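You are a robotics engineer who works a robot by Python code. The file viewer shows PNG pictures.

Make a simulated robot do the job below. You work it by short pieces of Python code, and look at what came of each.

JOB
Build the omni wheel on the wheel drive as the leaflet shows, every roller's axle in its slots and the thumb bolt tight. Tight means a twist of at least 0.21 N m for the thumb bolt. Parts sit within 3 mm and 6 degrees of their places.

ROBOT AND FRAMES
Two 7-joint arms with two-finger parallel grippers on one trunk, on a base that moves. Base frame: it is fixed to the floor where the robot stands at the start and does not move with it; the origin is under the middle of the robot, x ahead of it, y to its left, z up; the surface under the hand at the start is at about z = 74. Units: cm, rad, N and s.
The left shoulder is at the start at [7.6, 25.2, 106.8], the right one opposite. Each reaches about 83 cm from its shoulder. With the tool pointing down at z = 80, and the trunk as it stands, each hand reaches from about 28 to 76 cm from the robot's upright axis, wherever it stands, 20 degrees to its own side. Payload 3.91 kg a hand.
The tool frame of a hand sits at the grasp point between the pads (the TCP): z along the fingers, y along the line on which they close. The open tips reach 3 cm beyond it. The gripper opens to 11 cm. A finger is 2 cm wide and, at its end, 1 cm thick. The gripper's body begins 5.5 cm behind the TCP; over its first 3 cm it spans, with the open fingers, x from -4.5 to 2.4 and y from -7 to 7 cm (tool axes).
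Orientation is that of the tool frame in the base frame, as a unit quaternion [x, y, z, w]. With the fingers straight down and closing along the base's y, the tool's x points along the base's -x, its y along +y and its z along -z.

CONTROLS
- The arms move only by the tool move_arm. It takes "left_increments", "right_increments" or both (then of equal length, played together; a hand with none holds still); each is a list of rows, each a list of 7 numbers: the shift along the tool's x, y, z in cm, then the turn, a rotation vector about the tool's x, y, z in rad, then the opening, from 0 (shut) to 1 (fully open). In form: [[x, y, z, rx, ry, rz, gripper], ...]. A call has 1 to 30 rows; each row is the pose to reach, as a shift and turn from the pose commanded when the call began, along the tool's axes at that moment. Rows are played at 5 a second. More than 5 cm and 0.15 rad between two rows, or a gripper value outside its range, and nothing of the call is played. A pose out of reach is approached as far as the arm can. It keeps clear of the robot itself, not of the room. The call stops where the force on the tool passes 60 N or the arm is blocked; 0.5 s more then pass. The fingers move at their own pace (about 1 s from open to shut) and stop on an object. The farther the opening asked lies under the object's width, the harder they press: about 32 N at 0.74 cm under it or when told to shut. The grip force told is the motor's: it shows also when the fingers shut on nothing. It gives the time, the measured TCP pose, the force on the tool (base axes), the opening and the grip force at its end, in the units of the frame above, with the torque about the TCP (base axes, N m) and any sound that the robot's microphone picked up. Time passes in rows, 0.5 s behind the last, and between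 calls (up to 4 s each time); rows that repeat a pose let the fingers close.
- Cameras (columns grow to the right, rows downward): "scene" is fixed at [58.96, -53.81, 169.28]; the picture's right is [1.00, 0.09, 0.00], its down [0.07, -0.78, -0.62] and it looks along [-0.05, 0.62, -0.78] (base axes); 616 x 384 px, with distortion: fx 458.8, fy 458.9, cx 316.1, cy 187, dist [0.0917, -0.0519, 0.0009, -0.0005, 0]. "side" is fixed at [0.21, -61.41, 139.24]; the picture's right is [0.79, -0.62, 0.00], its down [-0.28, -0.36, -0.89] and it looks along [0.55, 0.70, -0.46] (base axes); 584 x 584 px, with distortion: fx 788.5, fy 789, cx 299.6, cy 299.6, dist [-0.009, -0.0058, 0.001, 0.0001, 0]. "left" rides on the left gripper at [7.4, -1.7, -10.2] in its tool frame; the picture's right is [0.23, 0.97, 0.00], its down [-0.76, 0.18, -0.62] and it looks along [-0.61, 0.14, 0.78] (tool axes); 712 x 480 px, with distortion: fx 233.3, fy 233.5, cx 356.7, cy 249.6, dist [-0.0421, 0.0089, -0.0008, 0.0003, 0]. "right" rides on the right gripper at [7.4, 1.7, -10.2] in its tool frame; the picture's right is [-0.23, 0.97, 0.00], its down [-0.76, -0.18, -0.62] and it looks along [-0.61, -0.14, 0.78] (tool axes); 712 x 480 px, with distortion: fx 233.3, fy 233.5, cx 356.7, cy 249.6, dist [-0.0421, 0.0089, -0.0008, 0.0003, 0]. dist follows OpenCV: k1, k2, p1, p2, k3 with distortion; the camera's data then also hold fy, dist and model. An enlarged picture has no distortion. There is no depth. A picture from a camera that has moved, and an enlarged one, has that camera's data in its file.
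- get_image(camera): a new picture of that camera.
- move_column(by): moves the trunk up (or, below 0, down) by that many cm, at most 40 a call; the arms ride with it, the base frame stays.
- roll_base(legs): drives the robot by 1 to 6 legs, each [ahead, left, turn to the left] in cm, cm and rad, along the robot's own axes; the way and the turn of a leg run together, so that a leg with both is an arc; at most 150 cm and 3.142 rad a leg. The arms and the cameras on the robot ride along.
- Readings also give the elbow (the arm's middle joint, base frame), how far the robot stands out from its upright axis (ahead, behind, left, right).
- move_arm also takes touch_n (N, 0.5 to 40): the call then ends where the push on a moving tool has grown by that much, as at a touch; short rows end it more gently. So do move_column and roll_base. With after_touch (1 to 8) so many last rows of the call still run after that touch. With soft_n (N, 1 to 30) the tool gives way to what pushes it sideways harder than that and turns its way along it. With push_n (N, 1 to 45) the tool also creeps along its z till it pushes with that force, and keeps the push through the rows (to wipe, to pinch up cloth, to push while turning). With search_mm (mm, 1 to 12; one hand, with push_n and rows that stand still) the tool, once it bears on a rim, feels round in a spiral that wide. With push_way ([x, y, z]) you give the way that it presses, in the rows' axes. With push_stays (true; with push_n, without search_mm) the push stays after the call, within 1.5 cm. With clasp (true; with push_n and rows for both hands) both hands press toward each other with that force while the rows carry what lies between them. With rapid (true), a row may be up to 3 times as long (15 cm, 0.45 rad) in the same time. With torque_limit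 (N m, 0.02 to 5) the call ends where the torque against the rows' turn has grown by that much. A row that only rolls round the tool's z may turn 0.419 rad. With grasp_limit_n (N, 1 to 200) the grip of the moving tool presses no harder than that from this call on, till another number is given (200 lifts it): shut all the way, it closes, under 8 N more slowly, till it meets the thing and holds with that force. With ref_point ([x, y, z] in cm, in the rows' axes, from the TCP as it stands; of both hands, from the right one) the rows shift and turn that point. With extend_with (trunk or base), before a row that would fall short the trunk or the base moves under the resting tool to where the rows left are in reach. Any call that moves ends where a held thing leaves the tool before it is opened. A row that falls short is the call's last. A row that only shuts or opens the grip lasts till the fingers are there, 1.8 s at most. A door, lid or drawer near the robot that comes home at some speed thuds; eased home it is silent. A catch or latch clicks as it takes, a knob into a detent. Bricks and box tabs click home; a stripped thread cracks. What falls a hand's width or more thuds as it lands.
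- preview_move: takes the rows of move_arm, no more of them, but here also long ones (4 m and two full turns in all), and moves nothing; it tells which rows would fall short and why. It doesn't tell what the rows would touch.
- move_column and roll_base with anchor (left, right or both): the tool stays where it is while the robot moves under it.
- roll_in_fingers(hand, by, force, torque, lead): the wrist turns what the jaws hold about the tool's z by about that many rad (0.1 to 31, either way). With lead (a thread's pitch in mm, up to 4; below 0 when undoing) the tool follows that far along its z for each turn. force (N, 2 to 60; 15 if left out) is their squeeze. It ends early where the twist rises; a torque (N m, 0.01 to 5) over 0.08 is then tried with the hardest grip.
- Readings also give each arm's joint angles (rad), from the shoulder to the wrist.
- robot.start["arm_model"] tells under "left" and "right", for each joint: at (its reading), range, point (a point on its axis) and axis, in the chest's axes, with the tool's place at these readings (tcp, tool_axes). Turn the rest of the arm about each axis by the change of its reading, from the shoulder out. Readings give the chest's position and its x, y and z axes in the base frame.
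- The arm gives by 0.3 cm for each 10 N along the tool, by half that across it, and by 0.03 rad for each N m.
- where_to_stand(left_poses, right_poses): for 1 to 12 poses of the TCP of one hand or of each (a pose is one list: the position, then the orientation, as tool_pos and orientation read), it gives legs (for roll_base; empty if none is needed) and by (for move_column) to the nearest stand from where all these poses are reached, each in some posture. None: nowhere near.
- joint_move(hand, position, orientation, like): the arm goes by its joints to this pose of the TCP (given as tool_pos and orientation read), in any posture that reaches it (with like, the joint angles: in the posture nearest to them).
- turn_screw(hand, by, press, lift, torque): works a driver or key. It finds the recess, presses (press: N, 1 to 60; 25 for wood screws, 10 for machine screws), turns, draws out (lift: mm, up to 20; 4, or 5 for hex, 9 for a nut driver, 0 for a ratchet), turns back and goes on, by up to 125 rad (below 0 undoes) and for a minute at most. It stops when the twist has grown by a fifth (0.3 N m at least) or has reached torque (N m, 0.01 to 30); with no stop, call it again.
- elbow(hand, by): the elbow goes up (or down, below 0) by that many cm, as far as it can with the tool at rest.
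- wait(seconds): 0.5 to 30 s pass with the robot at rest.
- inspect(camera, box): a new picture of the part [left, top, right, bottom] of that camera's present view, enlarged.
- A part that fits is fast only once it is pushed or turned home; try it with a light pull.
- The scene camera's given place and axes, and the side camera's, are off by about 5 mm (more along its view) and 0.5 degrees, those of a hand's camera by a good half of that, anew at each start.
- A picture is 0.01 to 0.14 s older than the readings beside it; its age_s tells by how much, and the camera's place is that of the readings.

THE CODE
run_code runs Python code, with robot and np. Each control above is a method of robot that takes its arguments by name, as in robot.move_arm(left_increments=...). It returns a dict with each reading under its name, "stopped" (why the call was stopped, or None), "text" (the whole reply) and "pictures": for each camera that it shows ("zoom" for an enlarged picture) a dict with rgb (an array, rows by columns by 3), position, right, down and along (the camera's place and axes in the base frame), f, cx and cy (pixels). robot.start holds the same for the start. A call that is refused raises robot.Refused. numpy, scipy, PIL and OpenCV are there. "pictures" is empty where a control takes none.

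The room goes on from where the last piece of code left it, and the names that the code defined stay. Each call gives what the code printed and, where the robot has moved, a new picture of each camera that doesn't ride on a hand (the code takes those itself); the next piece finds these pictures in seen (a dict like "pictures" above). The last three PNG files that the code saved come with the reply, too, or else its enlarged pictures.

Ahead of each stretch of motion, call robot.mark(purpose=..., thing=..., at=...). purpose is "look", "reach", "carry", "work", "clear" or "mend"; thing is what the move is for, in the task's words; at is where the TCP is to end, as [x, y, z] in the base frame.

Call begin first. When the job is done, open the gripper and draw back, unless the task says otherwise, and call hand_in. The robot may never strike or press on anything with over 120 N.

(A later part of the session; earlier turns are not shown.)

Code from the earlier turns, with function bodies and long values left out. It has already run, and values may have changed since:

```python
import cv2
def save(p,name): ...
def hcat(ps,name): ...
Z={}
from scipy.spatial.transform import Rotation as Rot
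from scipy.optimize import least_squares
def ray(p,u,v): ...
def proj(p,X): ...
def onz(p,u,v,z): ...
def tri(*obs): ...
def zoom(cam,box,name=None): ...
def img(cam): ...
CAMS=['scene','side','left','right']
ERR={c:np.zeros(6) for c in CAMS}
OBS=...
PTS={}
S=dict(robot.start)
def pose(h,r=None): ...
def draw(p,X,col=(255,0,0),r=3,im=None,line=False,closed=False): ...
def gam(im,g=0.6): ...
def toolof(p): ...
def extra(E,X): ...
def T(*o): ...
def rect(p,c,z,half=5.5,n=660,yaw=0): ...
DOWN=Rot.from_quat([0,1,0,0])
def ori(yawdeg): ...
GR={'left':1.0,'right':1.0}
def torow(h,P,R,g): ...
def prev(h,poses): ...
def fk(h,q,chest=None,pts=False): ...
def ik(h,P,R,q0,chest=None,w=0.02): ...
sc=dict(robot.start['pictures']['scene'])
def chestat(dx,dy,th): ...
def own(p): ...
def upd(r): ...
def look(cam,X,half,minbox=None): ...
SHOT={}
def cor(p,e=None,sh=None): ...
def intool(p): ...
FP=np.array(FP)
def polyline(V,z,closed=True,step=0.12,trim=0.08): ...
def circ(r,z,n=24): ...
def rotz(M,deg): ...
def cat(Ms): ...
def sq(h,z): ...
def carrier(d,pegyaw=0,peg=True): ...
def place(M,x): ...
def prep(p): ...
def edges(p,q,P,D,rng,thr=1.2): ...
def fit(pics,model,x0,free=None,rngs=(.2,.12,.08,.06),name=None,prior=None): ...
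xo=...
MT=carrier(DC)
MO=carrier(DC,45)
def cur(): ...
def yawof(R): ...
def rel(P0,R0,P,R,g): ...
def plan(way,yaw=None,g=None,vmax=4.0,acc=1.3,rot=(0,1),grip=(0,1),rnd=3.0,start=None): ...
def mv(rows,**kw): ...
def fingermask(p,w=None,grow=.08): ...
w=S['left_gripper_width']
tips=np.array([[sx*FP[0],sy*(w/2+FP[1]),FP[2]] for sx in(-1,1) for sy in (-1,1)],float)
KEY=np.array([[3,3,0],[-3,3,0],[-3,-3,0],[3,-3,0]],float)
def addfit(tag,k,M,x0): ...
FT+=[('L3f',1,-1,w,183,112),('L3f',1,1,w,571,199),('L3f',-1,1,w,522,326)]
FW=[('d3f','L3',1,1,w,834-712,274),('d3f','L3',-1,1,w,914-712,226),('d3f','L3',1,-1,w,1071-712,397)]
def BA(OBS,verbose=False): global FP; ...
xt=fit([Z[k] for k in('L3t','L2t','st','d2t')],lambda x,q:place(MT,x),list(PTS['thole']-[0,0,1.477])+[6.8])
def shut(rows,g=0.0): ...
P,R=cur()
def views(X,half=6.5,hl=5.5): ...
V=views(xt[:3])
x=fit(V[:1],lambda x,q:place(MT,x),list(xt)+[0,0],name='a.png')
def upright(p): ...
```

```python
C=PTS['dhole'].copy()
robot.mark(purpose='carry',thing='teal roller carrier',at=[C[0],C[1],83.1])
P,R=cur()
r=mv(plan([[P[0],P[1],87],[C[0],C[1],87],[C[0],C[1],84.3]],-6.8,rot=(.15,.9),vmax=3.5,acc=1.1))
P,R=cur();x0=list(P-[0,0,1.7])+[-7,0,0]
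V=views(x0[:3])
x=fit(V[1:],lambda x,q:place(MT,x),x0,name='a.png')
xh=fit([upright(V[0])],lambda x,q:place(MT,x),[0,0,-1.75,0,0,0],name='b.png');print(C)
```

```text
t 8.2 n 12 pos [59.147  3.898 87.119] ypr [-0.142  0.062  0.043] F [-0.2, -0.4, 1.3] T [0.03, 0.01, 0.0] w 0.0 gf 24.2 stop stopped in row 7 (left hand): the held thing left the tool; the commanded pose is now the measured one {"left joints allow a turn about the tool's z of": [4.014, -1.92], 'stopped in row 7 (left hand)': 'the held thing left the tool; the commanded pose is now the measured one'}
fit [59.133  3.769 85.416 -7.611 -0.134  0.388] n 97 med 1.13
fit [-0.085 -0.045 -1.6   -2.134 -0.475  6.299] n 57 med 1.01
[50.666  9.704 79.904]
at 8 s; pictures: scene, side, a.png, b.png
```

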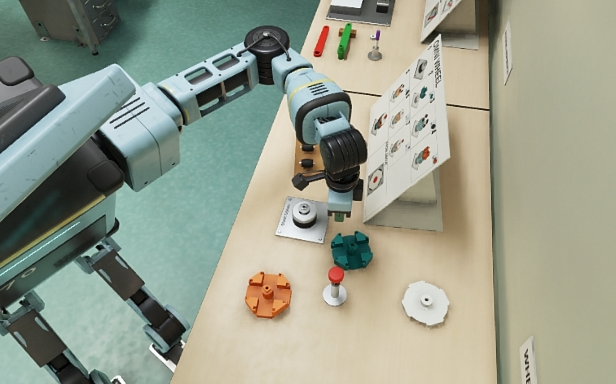

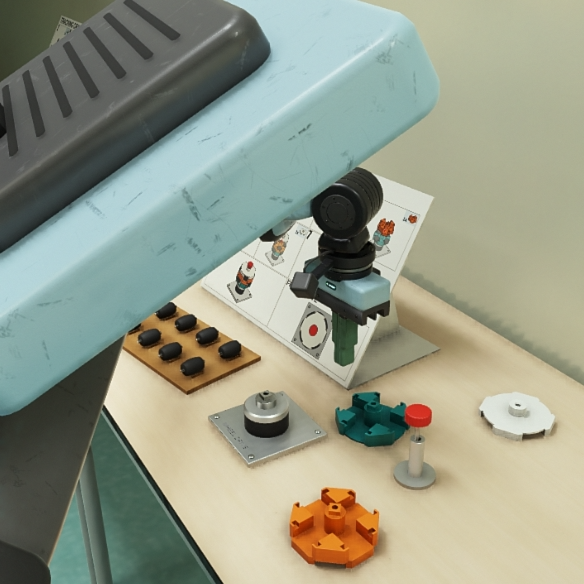

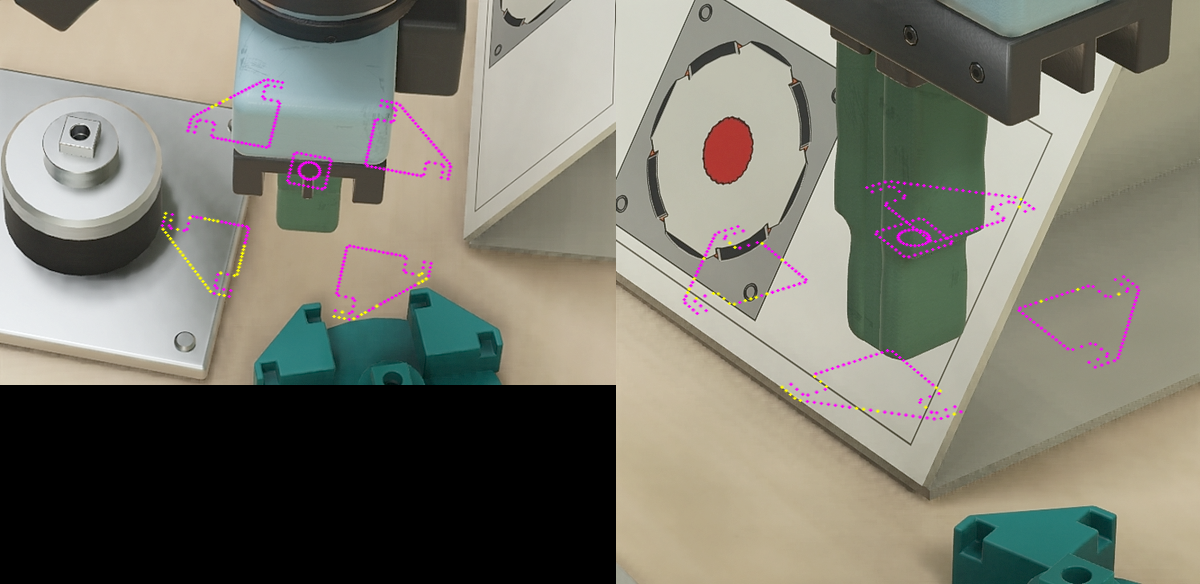

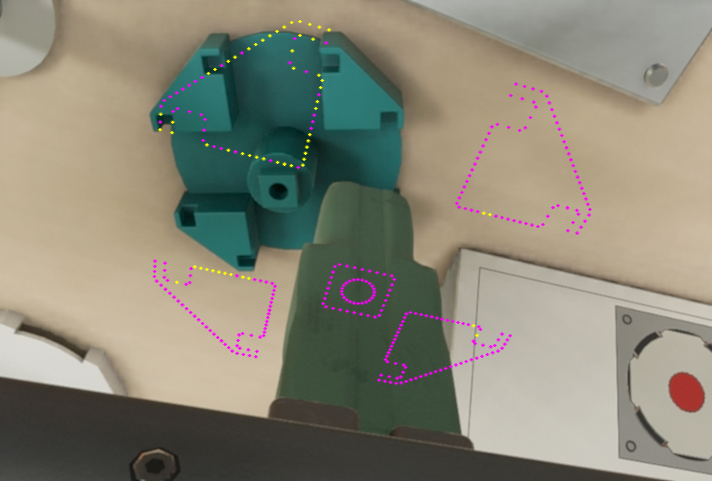

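```python
print(r['text'])
X=onz(cor(sc),353,244,77.55);print(X)
V=views(X-[0,0,1.5])
hcat(V,'a.png')
hcat([look('side',[59.3,-9.2,80],7),look('side',cur()[0],6)],'b.png')
```

```text
time_s: 8.2
left_tool_pos: [59.09, 3.87, 87.13]
left_orientation: [0.001, 1.0, 0.0, -0.001]
left_contact_force: [-0.2, -0.4, 1.3]
left_torque: [0.03, 0.01, 0.0]
left_gripper_width: 0.0
left_grasp_force: 24.2
left_joint angles: [0.208, 1.606, 0.305, 1.979, 1.585, -1.518, 1.058]
left_elbow: [41.37, 29.29, 107.5]
right_tool_pos: [9.31, -66.97, 103.49]
right_orientation: [0.314, 0.949, 0.0, 0.0]
right_contact_force: [0.6, 0.2, -0.3]
right_torque: [0.01, 0.0, -0.03]
right_gripper_width: 11.01
right_grasp_force: 0.0
right_joint angles: [0.173, 2.053, 0.611, 1.965, 2.049, -1.557, 0.627]
right_elbow: [-21.55, -63.96, 121.78]
left joints allow a turn about the tool's z of: [4.014, -1.92]
trunk travel left (down, up): [-33.1, 18.4]
robot x, y, heading: [-1.98, -10.61, -0.64]
stands out: [47.9, 31.0, 64.9, 61.9]
chest position: [2.51, -14.75, 107.73]
chest axes: [[0.6806, -0.5067, -0.5291], [0.5973, 0.802, 0.0003], [0.4242, -0.3163, 0.8485]]
stopped in row 7 (left hand): the held thing left the tool; the commanded pose is now the measured one
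[62.776  1.814 77.55 ]
at 8 s; pictures: a.png, b.png
```

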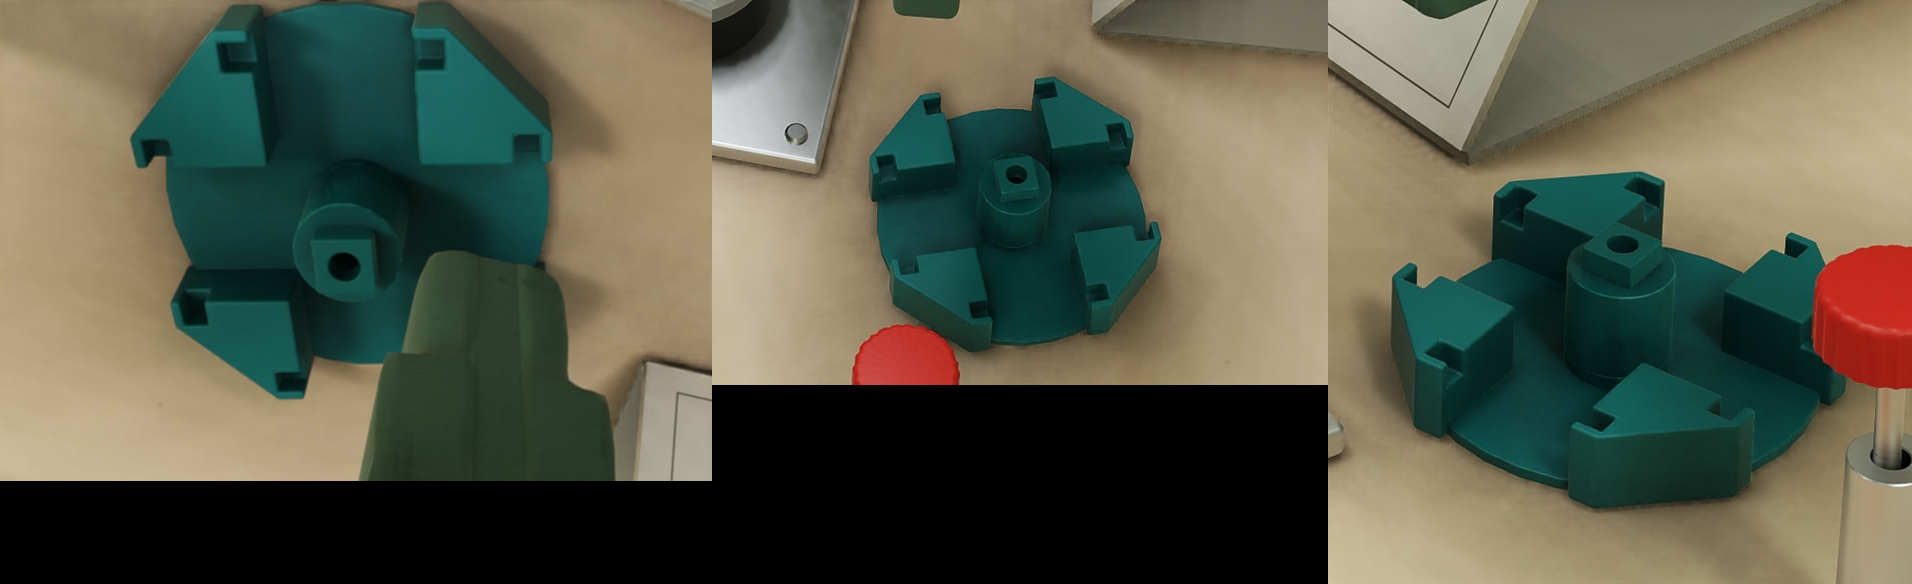

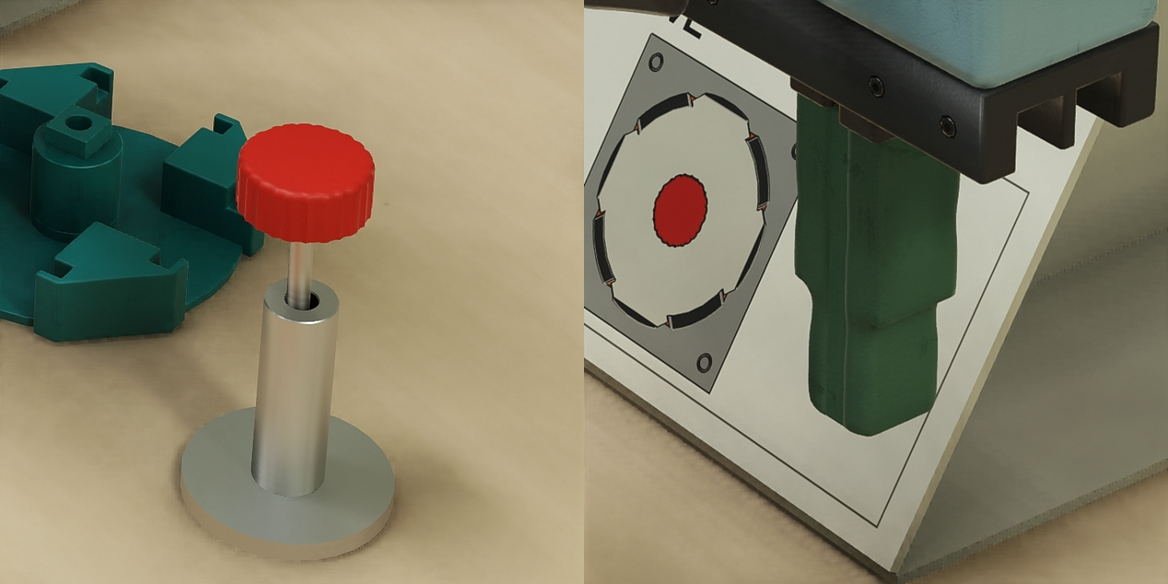

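```python
xt=fit(V,lambda x,q:place(MT,x),list(X-[0,0,1.477])+[15],rngs=(.3,.2,.1,.06,.05))
xl=fit(V[:1],lambda x,q:place(MT,x),xt)
assert abs(xt[2]-76.08)<.06
robot.mark(purpose='mend',thing='teal roller carrier',at=[xt[0],xt[1],77.55])
r=mv(shut(plan([[xt[0],xt[1],85],[xt[0],xt[1],77.6]],xt[3],0.42,rot=(0,.6),grip=(0,.25),vmax=2.2,acc=.7,rnd=2.5)))
V=views(xt[:3])
xh=fit([upright(V[0])],lambda x,q:place(MT,x),[0,0,-1.5,0,0,0],rngs=(.3,.2,.1,.06,.05))
P,R=cur()
r=mv(plan([P+[0,0,1.5]],acc=.4))
V=views(xt[:3]+[0,0,1.5])
xh=fit([upright(V[0])],lambda x,q:place(MT,x),xh,name='a.png')
hcat(V[1:],'b.png')
```

```text
fit [62.603  1.643 76.035 14.145] n 932 med 0.65
fit [62.652  1.664 76.053 13.983] n 278 med 0.23
t 11.0 n 10 pos [62.538  1.628 77.623] ypr [14.157 -0.041 -0.065] F [0.4, 0.5, 0.6] T [0.04, 0.01, -0.01] w 2.33 gf 32.4 stop None {"left joints allow a turn about the tool's z of": [4.189, -1.745]}
fit [-0.034 -0.006 -1.613 -0.148 -0.222  0.169] n 223 med 0.41
t 11.9 n 3 pos [62.564  1.705 79.158] ypr [14.233 -0.047 -0.046] F [0.8, 0.1, -1.4] T [-0.02, -0.01, 0.01] w 2.33 gf 32.0 stop None {"left joints allow a turn about the tool's z of": [4.189, -1.745]}
fit [-0.035 -0.008 -1.61  -0.177 -0.223  0.208] n 223 med 0.55
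at 12 s; pictures: scene, side, a.png, b.png
```

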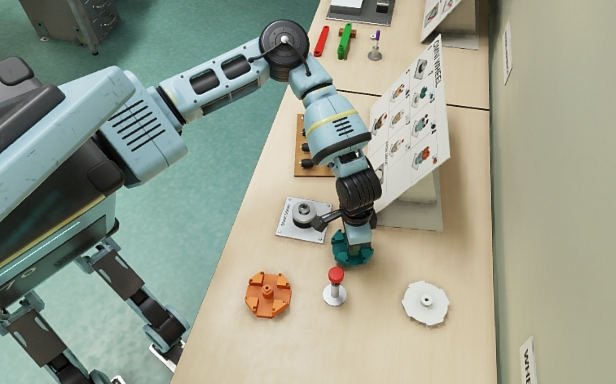

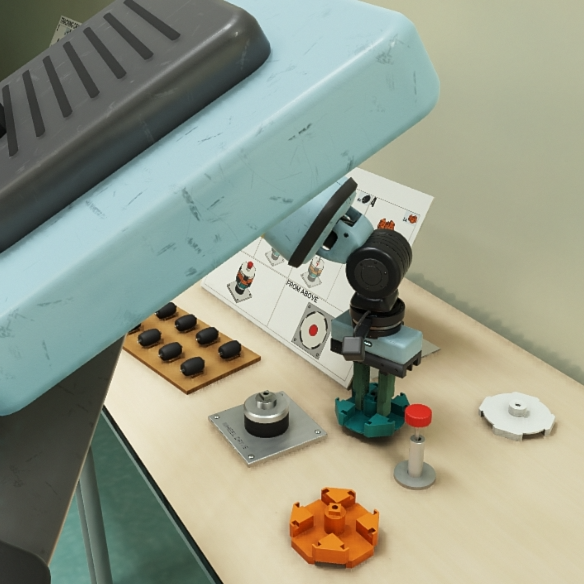

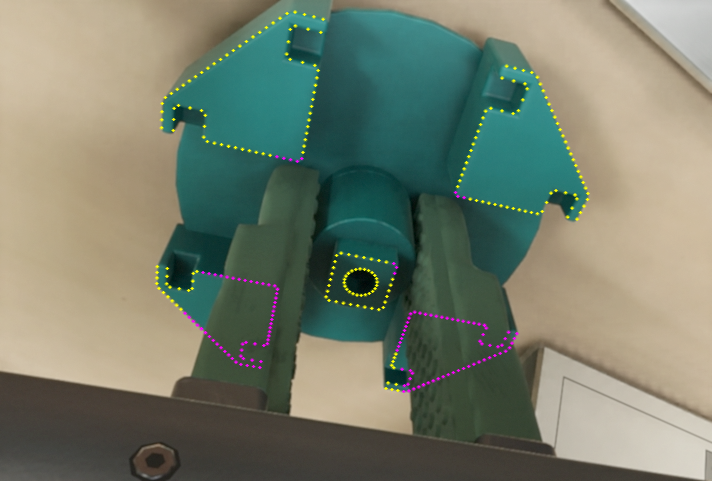

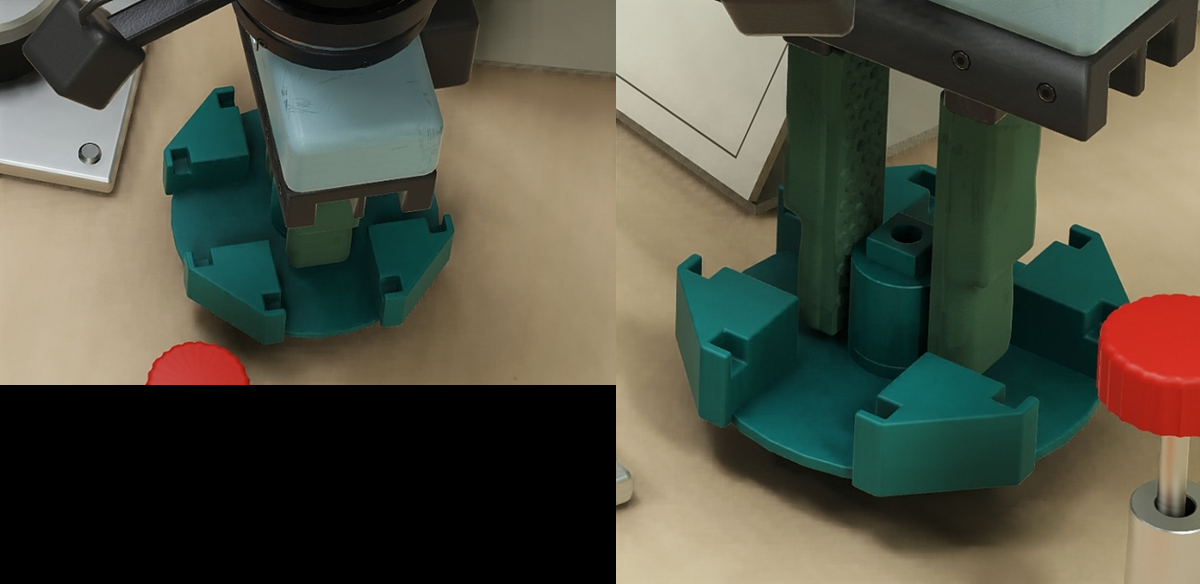

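```python
robot.mark(purpose='carry',thing='teal roller carrier',at=[C[0],C[1],83.0])
P,R=cur()
r=mv(plan([[P[0],P[1],85.6],[C[0],C[1],85.6],[C[0],C[1],84.1]],-6.9,rot=(.15,.9),vmax=2.2,acc=.6))
P,R=cur();x0=list(P-[0,0,1.6])+[-7,0,0]
V=views(x0[:3])
x=fit(V[1:],lambda x,q:place(MT,x),x0,name='a.png')
xh=fit([upright(V[0])],lambda x,q:place(MT,x),xh,name='b.png');print(C)
```

```text
t 15.0 n 14 pos [50.68   9.69  84.099] ypr [-7.087 -0.169 -0.015] F [0.4, -0.4, -0.8] T [0.02, 0.04, 0.03] w 2.33 gf 32.0 stop None {"left joints allow a turn about the tool's z of": [3.84, -2.094]}
fit [50.628  9.721 82.545 -7.16  -0.144 -0.133] n 348 med 0.44
fit [-0.032 -0.012 -1.616 -0.245 -0.137  0.186] n 224 med 0.52
[50.666  9.704 79.904]
at 15 s; pictures: scene, side, a.png, b.png
```

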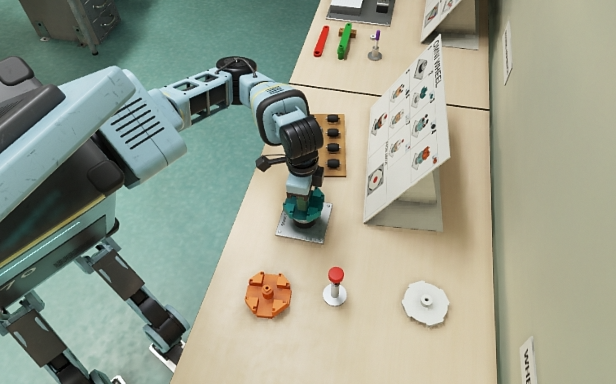

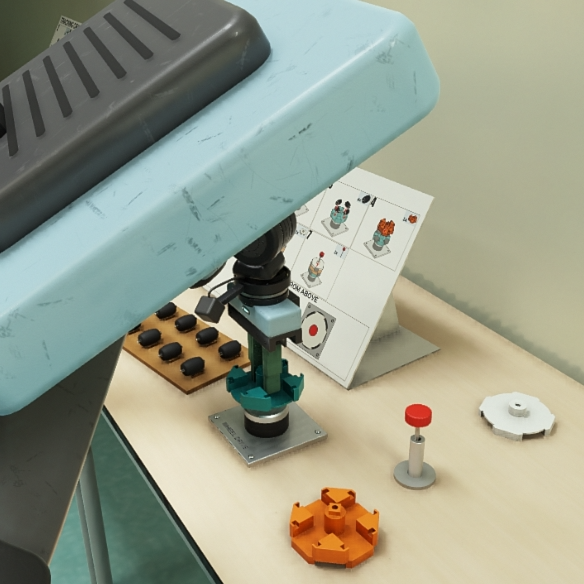

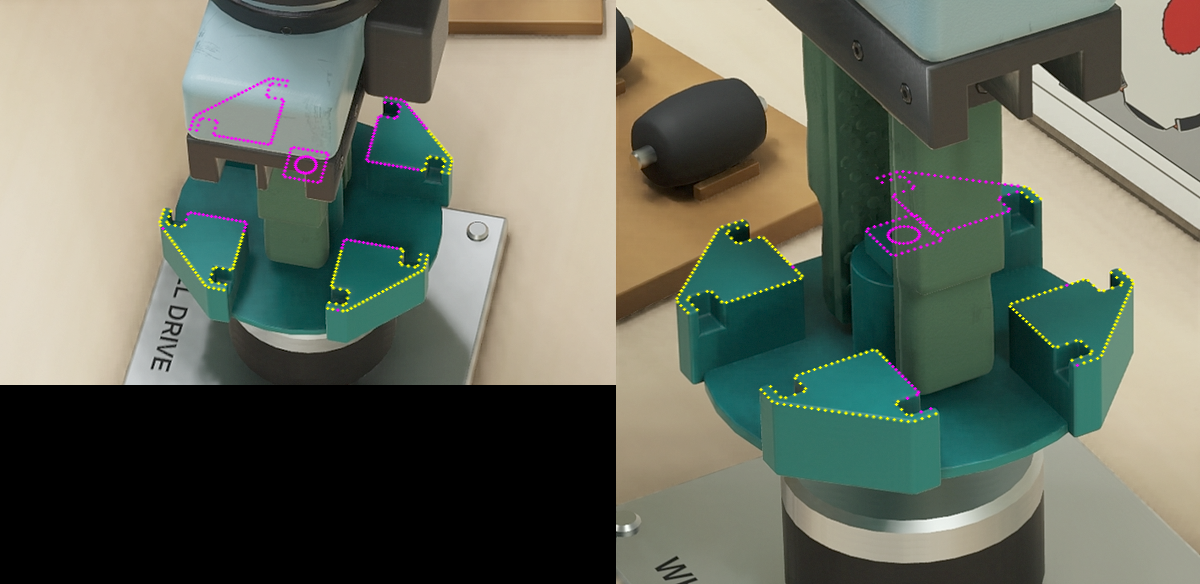

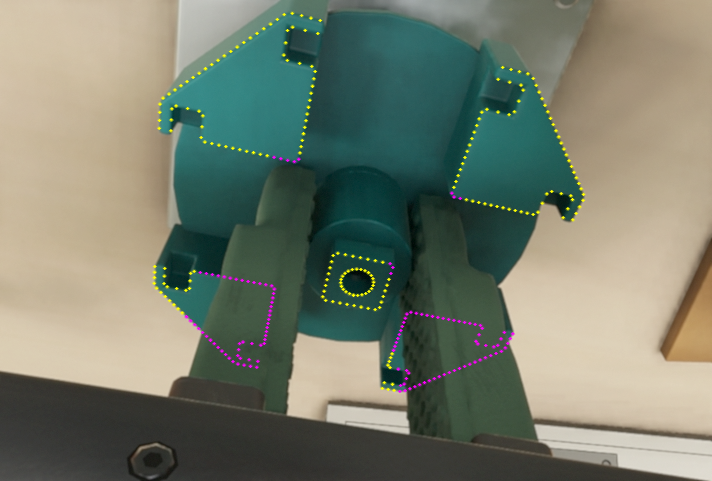

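```python
def steps(ds,g=None,dyaw=0.,tilt=(0,0)):
    """rows from base-axis shifts; a small turn is made in the first row"""
    P0,R0=cur();g=GR['left'] if g is None else g
    R1=Rot.from_rotvec(np.radians([tilt[0],tilt[1],dyaw]))*R0
    return [rel(P0,R0,P0+np.array(d[:3],float),R1,d[3] if len(d)>3 else g) for d in ds]
e=C[:2]-x[:2]
r=mv(steps([[e[0],e[1],-z] for z in(.25,.5,.7,.9,1.1,1.25,1.4,1.5)]),touch_n=8)
P,R=cur();V=views(P-[0,0,1.6])
x=fit(V[1:],lambda x,q:place(MT,x),list(P-[0,0,1.56])+[-7,0,0],name='a.png')
xh=fit([upright(V[0])],lambda x,q:place(MT,x),xh)
```

```text
t 17.5 n 8 pos [50.684  9.629 82.851] ypr [-6.975 -0.017 -0.142] F [-3.2, -1.0, 0.0] T [0.01, 0.1, -0.03] w 2.33 gf 31.5 stop stopped in row 8 (left hand): the force on the tool changed by as much as was asked; the commanded pose now lies on the row's line, as far along as the tool got {"left joints allow a turn about the tool's z of": [3.84, -2.094], 'stopped in row 8 (left hand)': "the force on the tool changed by as much as was asked; the commanded pose now lies on the row's line, as far along as the tool got"}
fit [50.678  9.694 81.267 -7.165 -0.252  0.04 ] n 348 med 0.44
fit [-0.034 -0.012 -1.612 -0.245 -0.145  0.194] n 224 med 0.55
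at 17 s; pictures: scene, side, a.png
```

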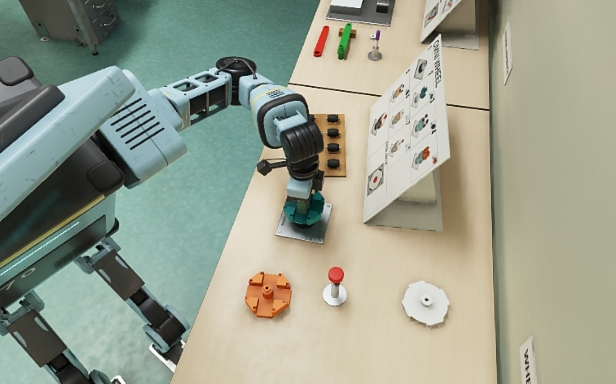

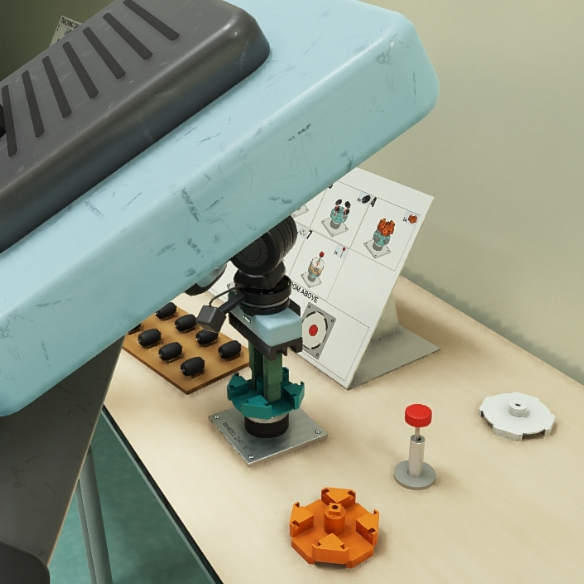

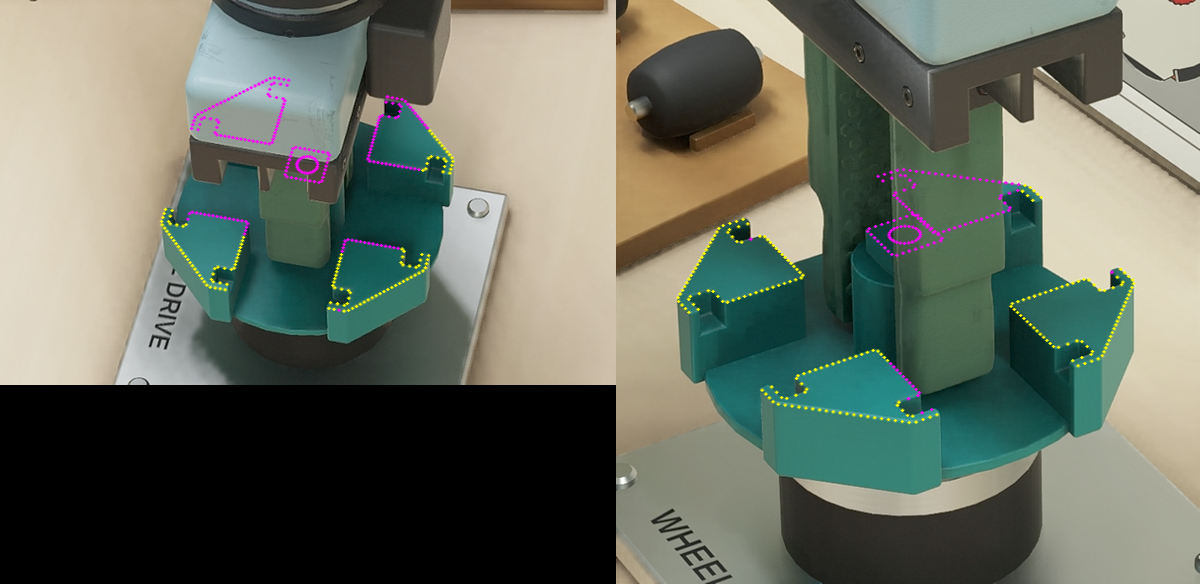

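```python
robot.mark(purpose='work',thing='teal roller carrier',at=[C[0],C[1],82.8])
r=mv(steps([[0,0,-.25],[0,0,-.5],[0,0,-.5]]))
P,R=cur();V=views(P-[0,0,1.6])
x=fit(V[1:],lambda x,q:place(MT,x),x)
xh=fit([upright(V[0])],lambda x,q:place(MT,x),xh)
def roller(x,q,d):
    # x: centre, yaw of the axle, pitch; d: mid radius, end radius, half length, axle radius, axle half length
    r0,r1,hl,ra,ha=d;yw=np.radians(x[3]);pt=np.radians(x[4]) if len(x)>4 else 0
    a=np.array([np.cos(yw)*np.cos(pt),np.sin(yw)*np.cos(pt),np.sin(pt)]);c=np.array(x[:3]);v=q['position']-c
    va=v@a;e1=v-va*a;D=np.linalg.norm(e1);e1/=D;e2=np.cross(a,e1);P=[];T_=[]
    for s in np.linspace(-hl+.2,hl-.2,15):
        r=r0-(r0-r1)*(s/hl)**2;dr=-2*(r0-r1)*s/hl**2;cs=np.clip((r+dr*(va-s))/D,-1,1);sn=np.sqrt(1-cs*cs)
        for sg in(-1,1):
            n=cs*e1+sg*sn*e2;P.append(c+s*a+r*n);T_.append(a+dr*n)
    for e in(-1,1):
        hid=(e*va<hl) and (r1*(hl-e*va)/D>.15)
        for s in np.linspace(hl+.15,ha-.1,5):
            for sg in(-1,1):
                P.append(c+e*s*a+ra*(ra/D*e1+sg*e2)+(1e3*e2 if hid else 0));T_.append(a)
        near=e*va>ha
        for t in np.linspace(-1,1,7):
            t=t+(np.pi if near else 0);n=np.cos(t)*e1+np.sin(t)*e2
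            P.append(c+e*ha*a+(ra-.03)*n+(1e3*e2 if (r1-ra)*(hl-e*va)/D>.4 else 0));T_.append(np.cross(a,n))
        for t in np.r_[np.linspace(-1.3,-.5,5),np.linspace(.5,1.3,5)]:
            t=t+(np.pi if e*va>hl else 0);n=np.cos(t)*e1+np.sin(t)*e2
            P.append(c+e*hl*a+(r1-.05)*n);T_.append(np.cross(a,n))
    return np.array(P),np.array(T_)
px=[(858,297),(861,216),(863,140),(865,67),(992,299),(991,218),(990,141),(989,68)]
RP=[onz(cor(Z['sr']),u-616,v,76.07) for u,v in px]
xr=fit([Z[k] for k in('Lr','sr','dr')],lambda x,q:roller(x[:4],q,x[4:]),list(RP[0])+[4.3,1.25,1.0,1.55,.25,2.1],name='a.png',rngs=(.15,.1,.08,.06))
DR=xr[4:]
RX=[fit([Z[k] for k in('Lr','sr','dr') if not(i==3 and k=='dr')],lambda x,q:roller(x,q,DR),list(p)+[4.3],rngs=(.15,.1,.08,.06)) for i,p in enumerate(RP)]
print(PTS['bSW'],PTS['bNE'])
save(rect(Z['d2o'],PTS['ohole'],PTS['ohole'][2]-1.477-.55,5.5,880,np.radians(-1.4)),'b.png')
```

```text
t 18.1 n 3 pos [50.667  9.692 82.889] ypr [-6.98  -0.036  0.014] F [-4.5, 0.9, 12.8] T [0.05, 0.15, 0.0] w 2.33 gf 31.7 stop None {"left joints allow a turn about the tool's z of": [3.84, -2.094]}
fit [50.677  9.701 81.26  -7.205 -0.196 -0.116] n 350 med 0.45
fit [-0.035 -0.012 -1.612 -0.218 -0.139  0.196] n 224 med 0.53
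fit [49.628 26.842 76.041  4.548  1.208  0.933  1.583  0.194  2.132] n 213 med 0.49
fit [49.629 26.845 76.039  4.316] n 213 med 0.46
fit [49.186 32.582 76.063  3.912] n 213 med 0.42
fit [48.758 38.395 76.025  4.736] n 218 med 0.52
fit [48.319 44.181 76.011  4.236] n 141 med 0.45
fit [56.606 27.381 76.046  4.301] n 188 med 0.45
fit [56.156 33.145 76.04   4.367] n 212 med 0.48
fit [55.717 38.919 76.038  4.971] n 208 med 0.5
fit [55.296 44.714 76.015  4.005] n 213 med 0.5
[46.487 23.334 74.761] [58.538 48.274 74.784]
at 18 s; pictures: scene, side, a.png, b.png
```

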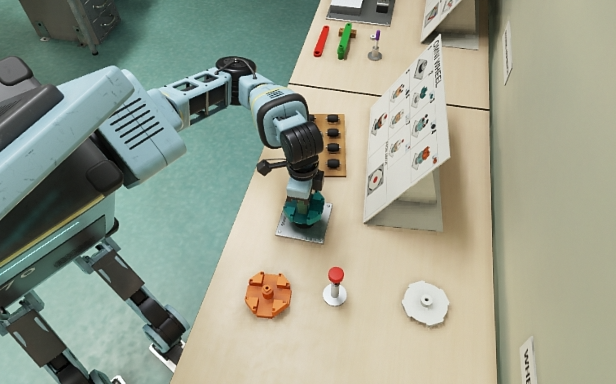

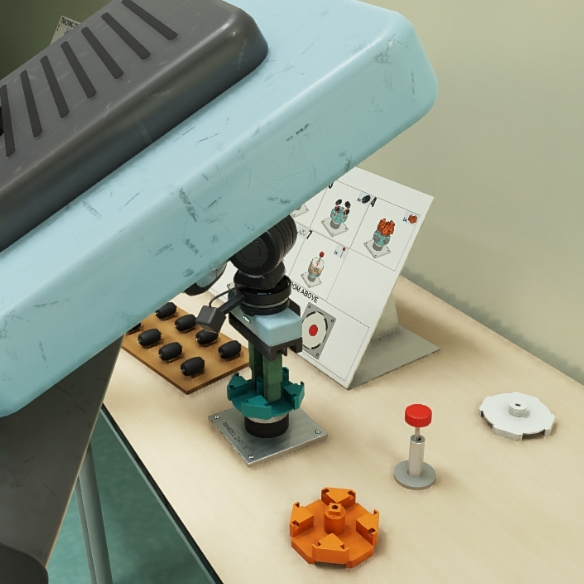

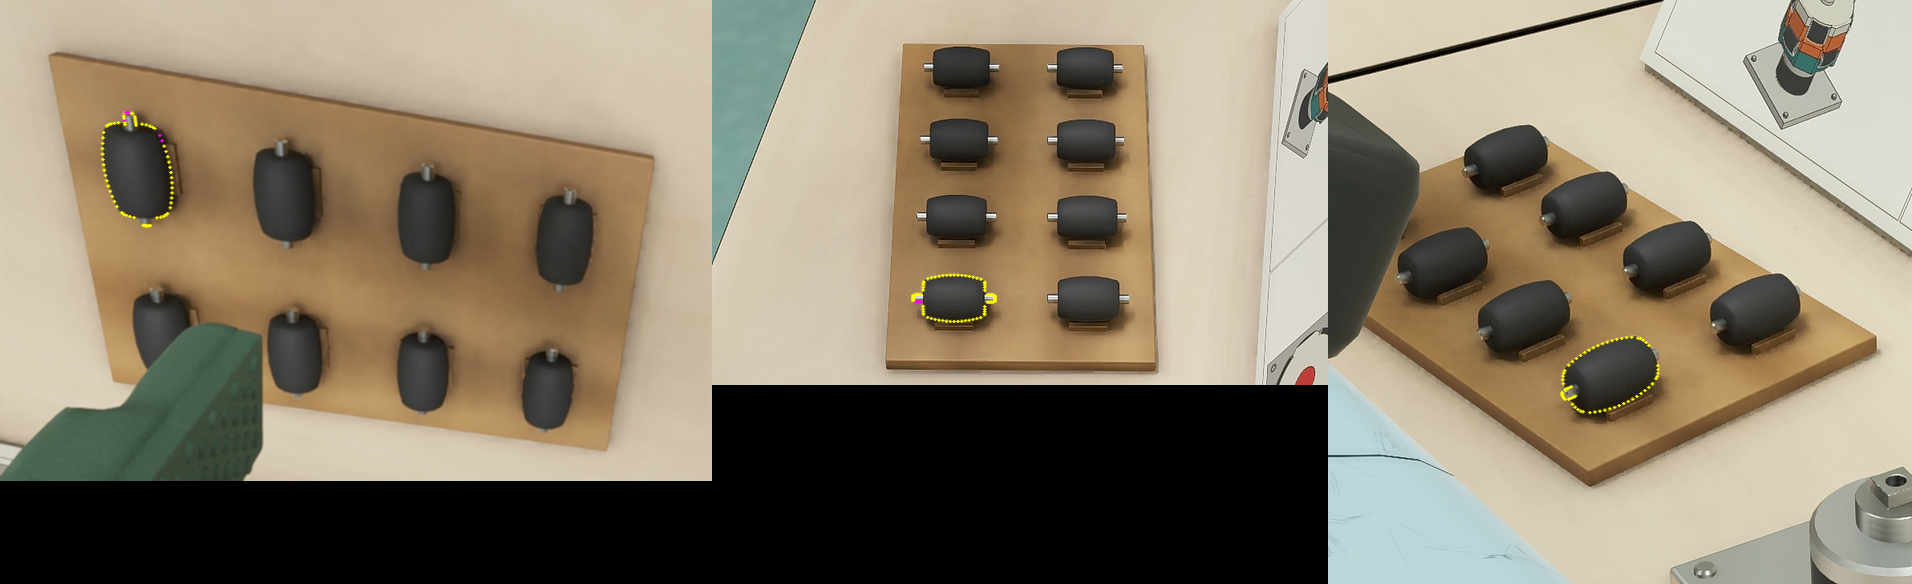

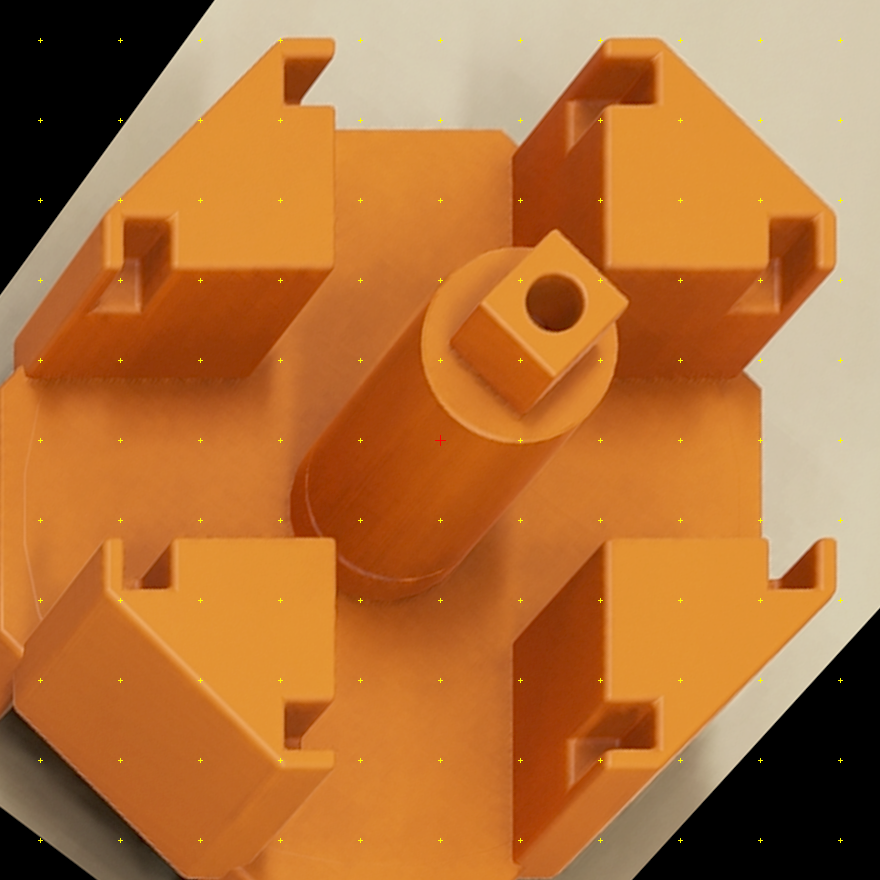

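```python
XT=np.r_[x[:3],-7.2]
def cmd():
    P,R=cur();F=np.array(S['left_contact_force'])
    return P-np.where(np.abs(F)>2,F,0)*[.015,.015,.035],R
def release_rows(g,way,yaw,g2,**kw):
    """ease the push, open a little, then flow on"""
    P,R=cur();Pc,_=cmd();GR['left']=g
    rows=[[0,0,0,0,0,0,g]]*2+plan(way,yaw,g2,start=(P,R),**kw)
    off=R.inv().apply(P-Pc)
    return [list(np.array(r_[:3])+off)+list(r_[3:]) for r_ in rows]
ro=RX[0]
robot.mark(purpose='clear',thing='teal roller carrier',at=[C[0],C[1],82.9])
P,R=cur();Pc,_=cmd()
r=mv(steps([list(P-Pc)+[0],list(P-Pc)+[.33]]))
robot.mark(purpose='reach',thing='roller 1',at=[ro[0],ro[1],78.3])
P,R=cur()
r=mv(plan([[P[0],P[1],88.5],[ro[0],ro[1],87],[ro[0],ro[1],81.3]],4.3,.34,rot=(.25,.85),rnd=2.5))
V=views(XT[:3]);x=fit(V[1:],lambda x,q:place(MT,x),list(XT)+[0,0],name='b.png')
V=views(ro[:3],3.5,3.5)
xr=fit(V[:1],lambda x,q:roller(x,q,DR),ro,free=[0,1,3],name='a.png')
hcat(V[1:],'c.png')
```

```text
t 19.0 n 2 pos [50.681  9.733 82.83 ] ypr [-6.975 -0.025  0.012] F [0.7, -0.3, 0.2] T [0.01, 0.0, -0.02] w 3.68 gf 0.0 stop None {"left joints allow a turn about the tool's z of": [3.84, -2.094]}
t 21.4 n 10 pos [49.583 27.002 81.192] ypr [ 4.112  0.282 -0.087] F [-0.1, 0.4, -0.4] T [-0.01, 0.03, 0.0] w 3.68 gf 0.0 stop None {"left joints allow a turn about the tool's z of": [3.491, -2.618]}
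fit [50.682  9.718 81.246 -7.129 -0.128 -0.038] n 699 med 0.46
fit [49.685 26.933 76.039  4.819] n 67 med 0.36
at 21 s; pictures: scene, side, b.png, a.png, c.png
```

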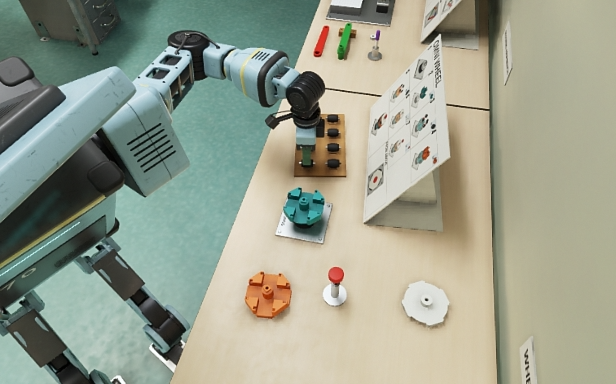

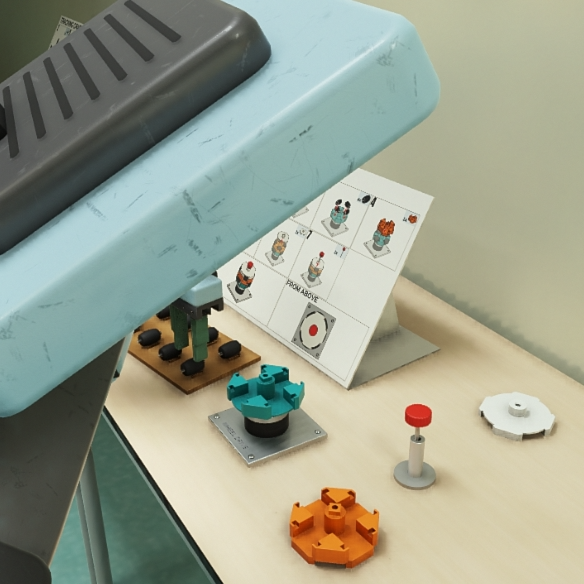

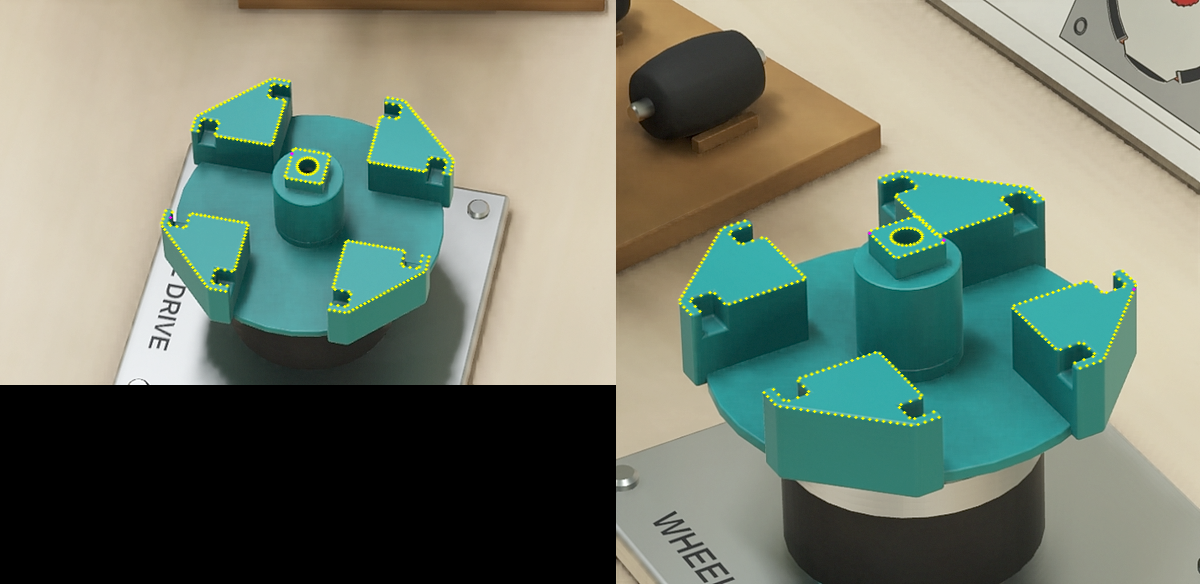

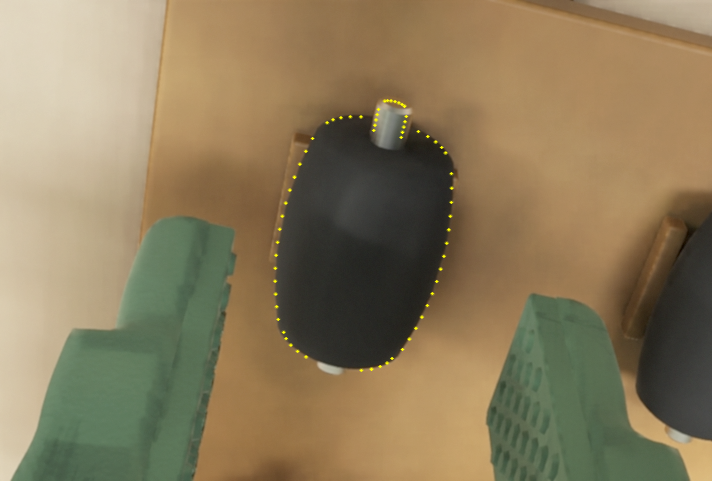

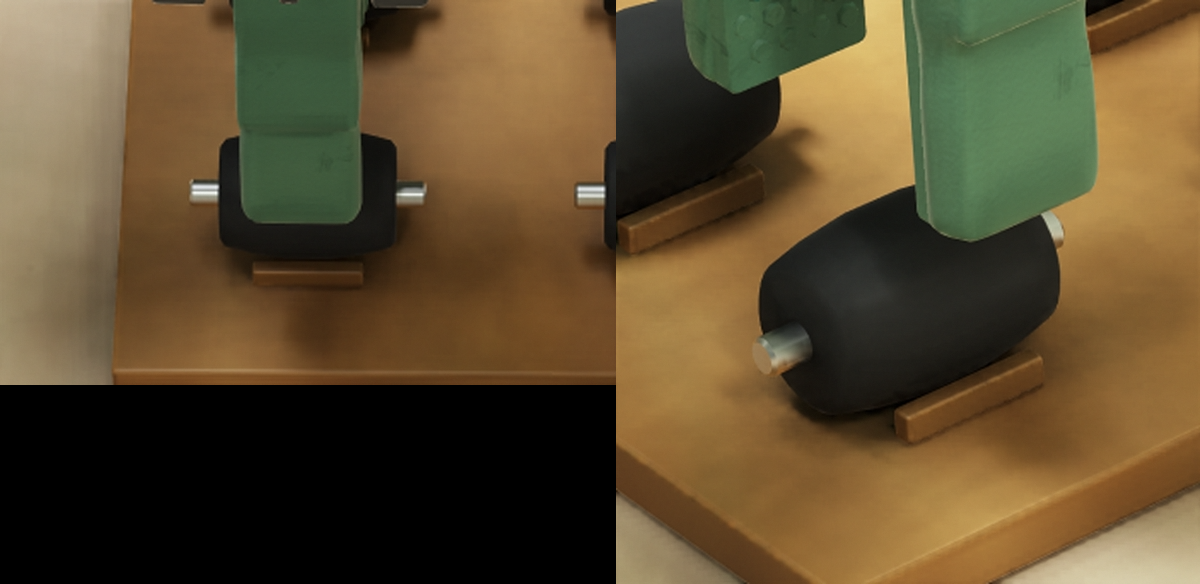

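```python
XT=np.r_[x[:3],-7.15];DR[3]=.24
RM=lambda x,q:roller(x,q,DR)
Z['t1'],Z['t2']=V[1],V[2]
print('rail top',T(('t1',253,272),('t2',908-616,416)))
P,R=cur()
xh=fit([upright(V[0])],RM,[0.1,-.1,76.04-P[2],0],free=[0,1,3])
tgt=P+(R*DOWN.inv()).apply(xh[:3]);print(tgt)
r=mv(shut(plan([[tgt[0],tgt[1],78.33]],4.4,acc=.8)))
P,R=cur();V=views(P-[0,0,2.3],3.5,3.2)
xh=fit([upright(V[0])],RM,[0,0,76.04-P[2],0,0],name='a.png')
xr=fit(V[1:],RM,list(ro)+[0],name='b.png')
```

```text
rail top (array([48.755, 25.501, 75.306]), [0.004, 0.004])
fit [ 0.051 -0.12  -5.152  0.273] n 67 med 0.33
[49.618 26.876 76.04 ]
t 22.9 n 4 pos [49.806 26.69  78.35 ] ypr [ 4.562 -0.202 -0.033] F [0.1, 0.5, -0.1] T [-0.02, 0.02, -0.02] w 2.28 gf 31.8 stop None {"left joints allow a turn about the tool's z of": [3.491, -2.618]}
fit [ -0.388  -0.052  -1.808   1.373 -10.226] n 38 med 0.47
fit [49.64  26.675 76.139  5.362  0.797] n 47 med 0.68
at 23 s; pictures: scene, side, a.png, b.png
```

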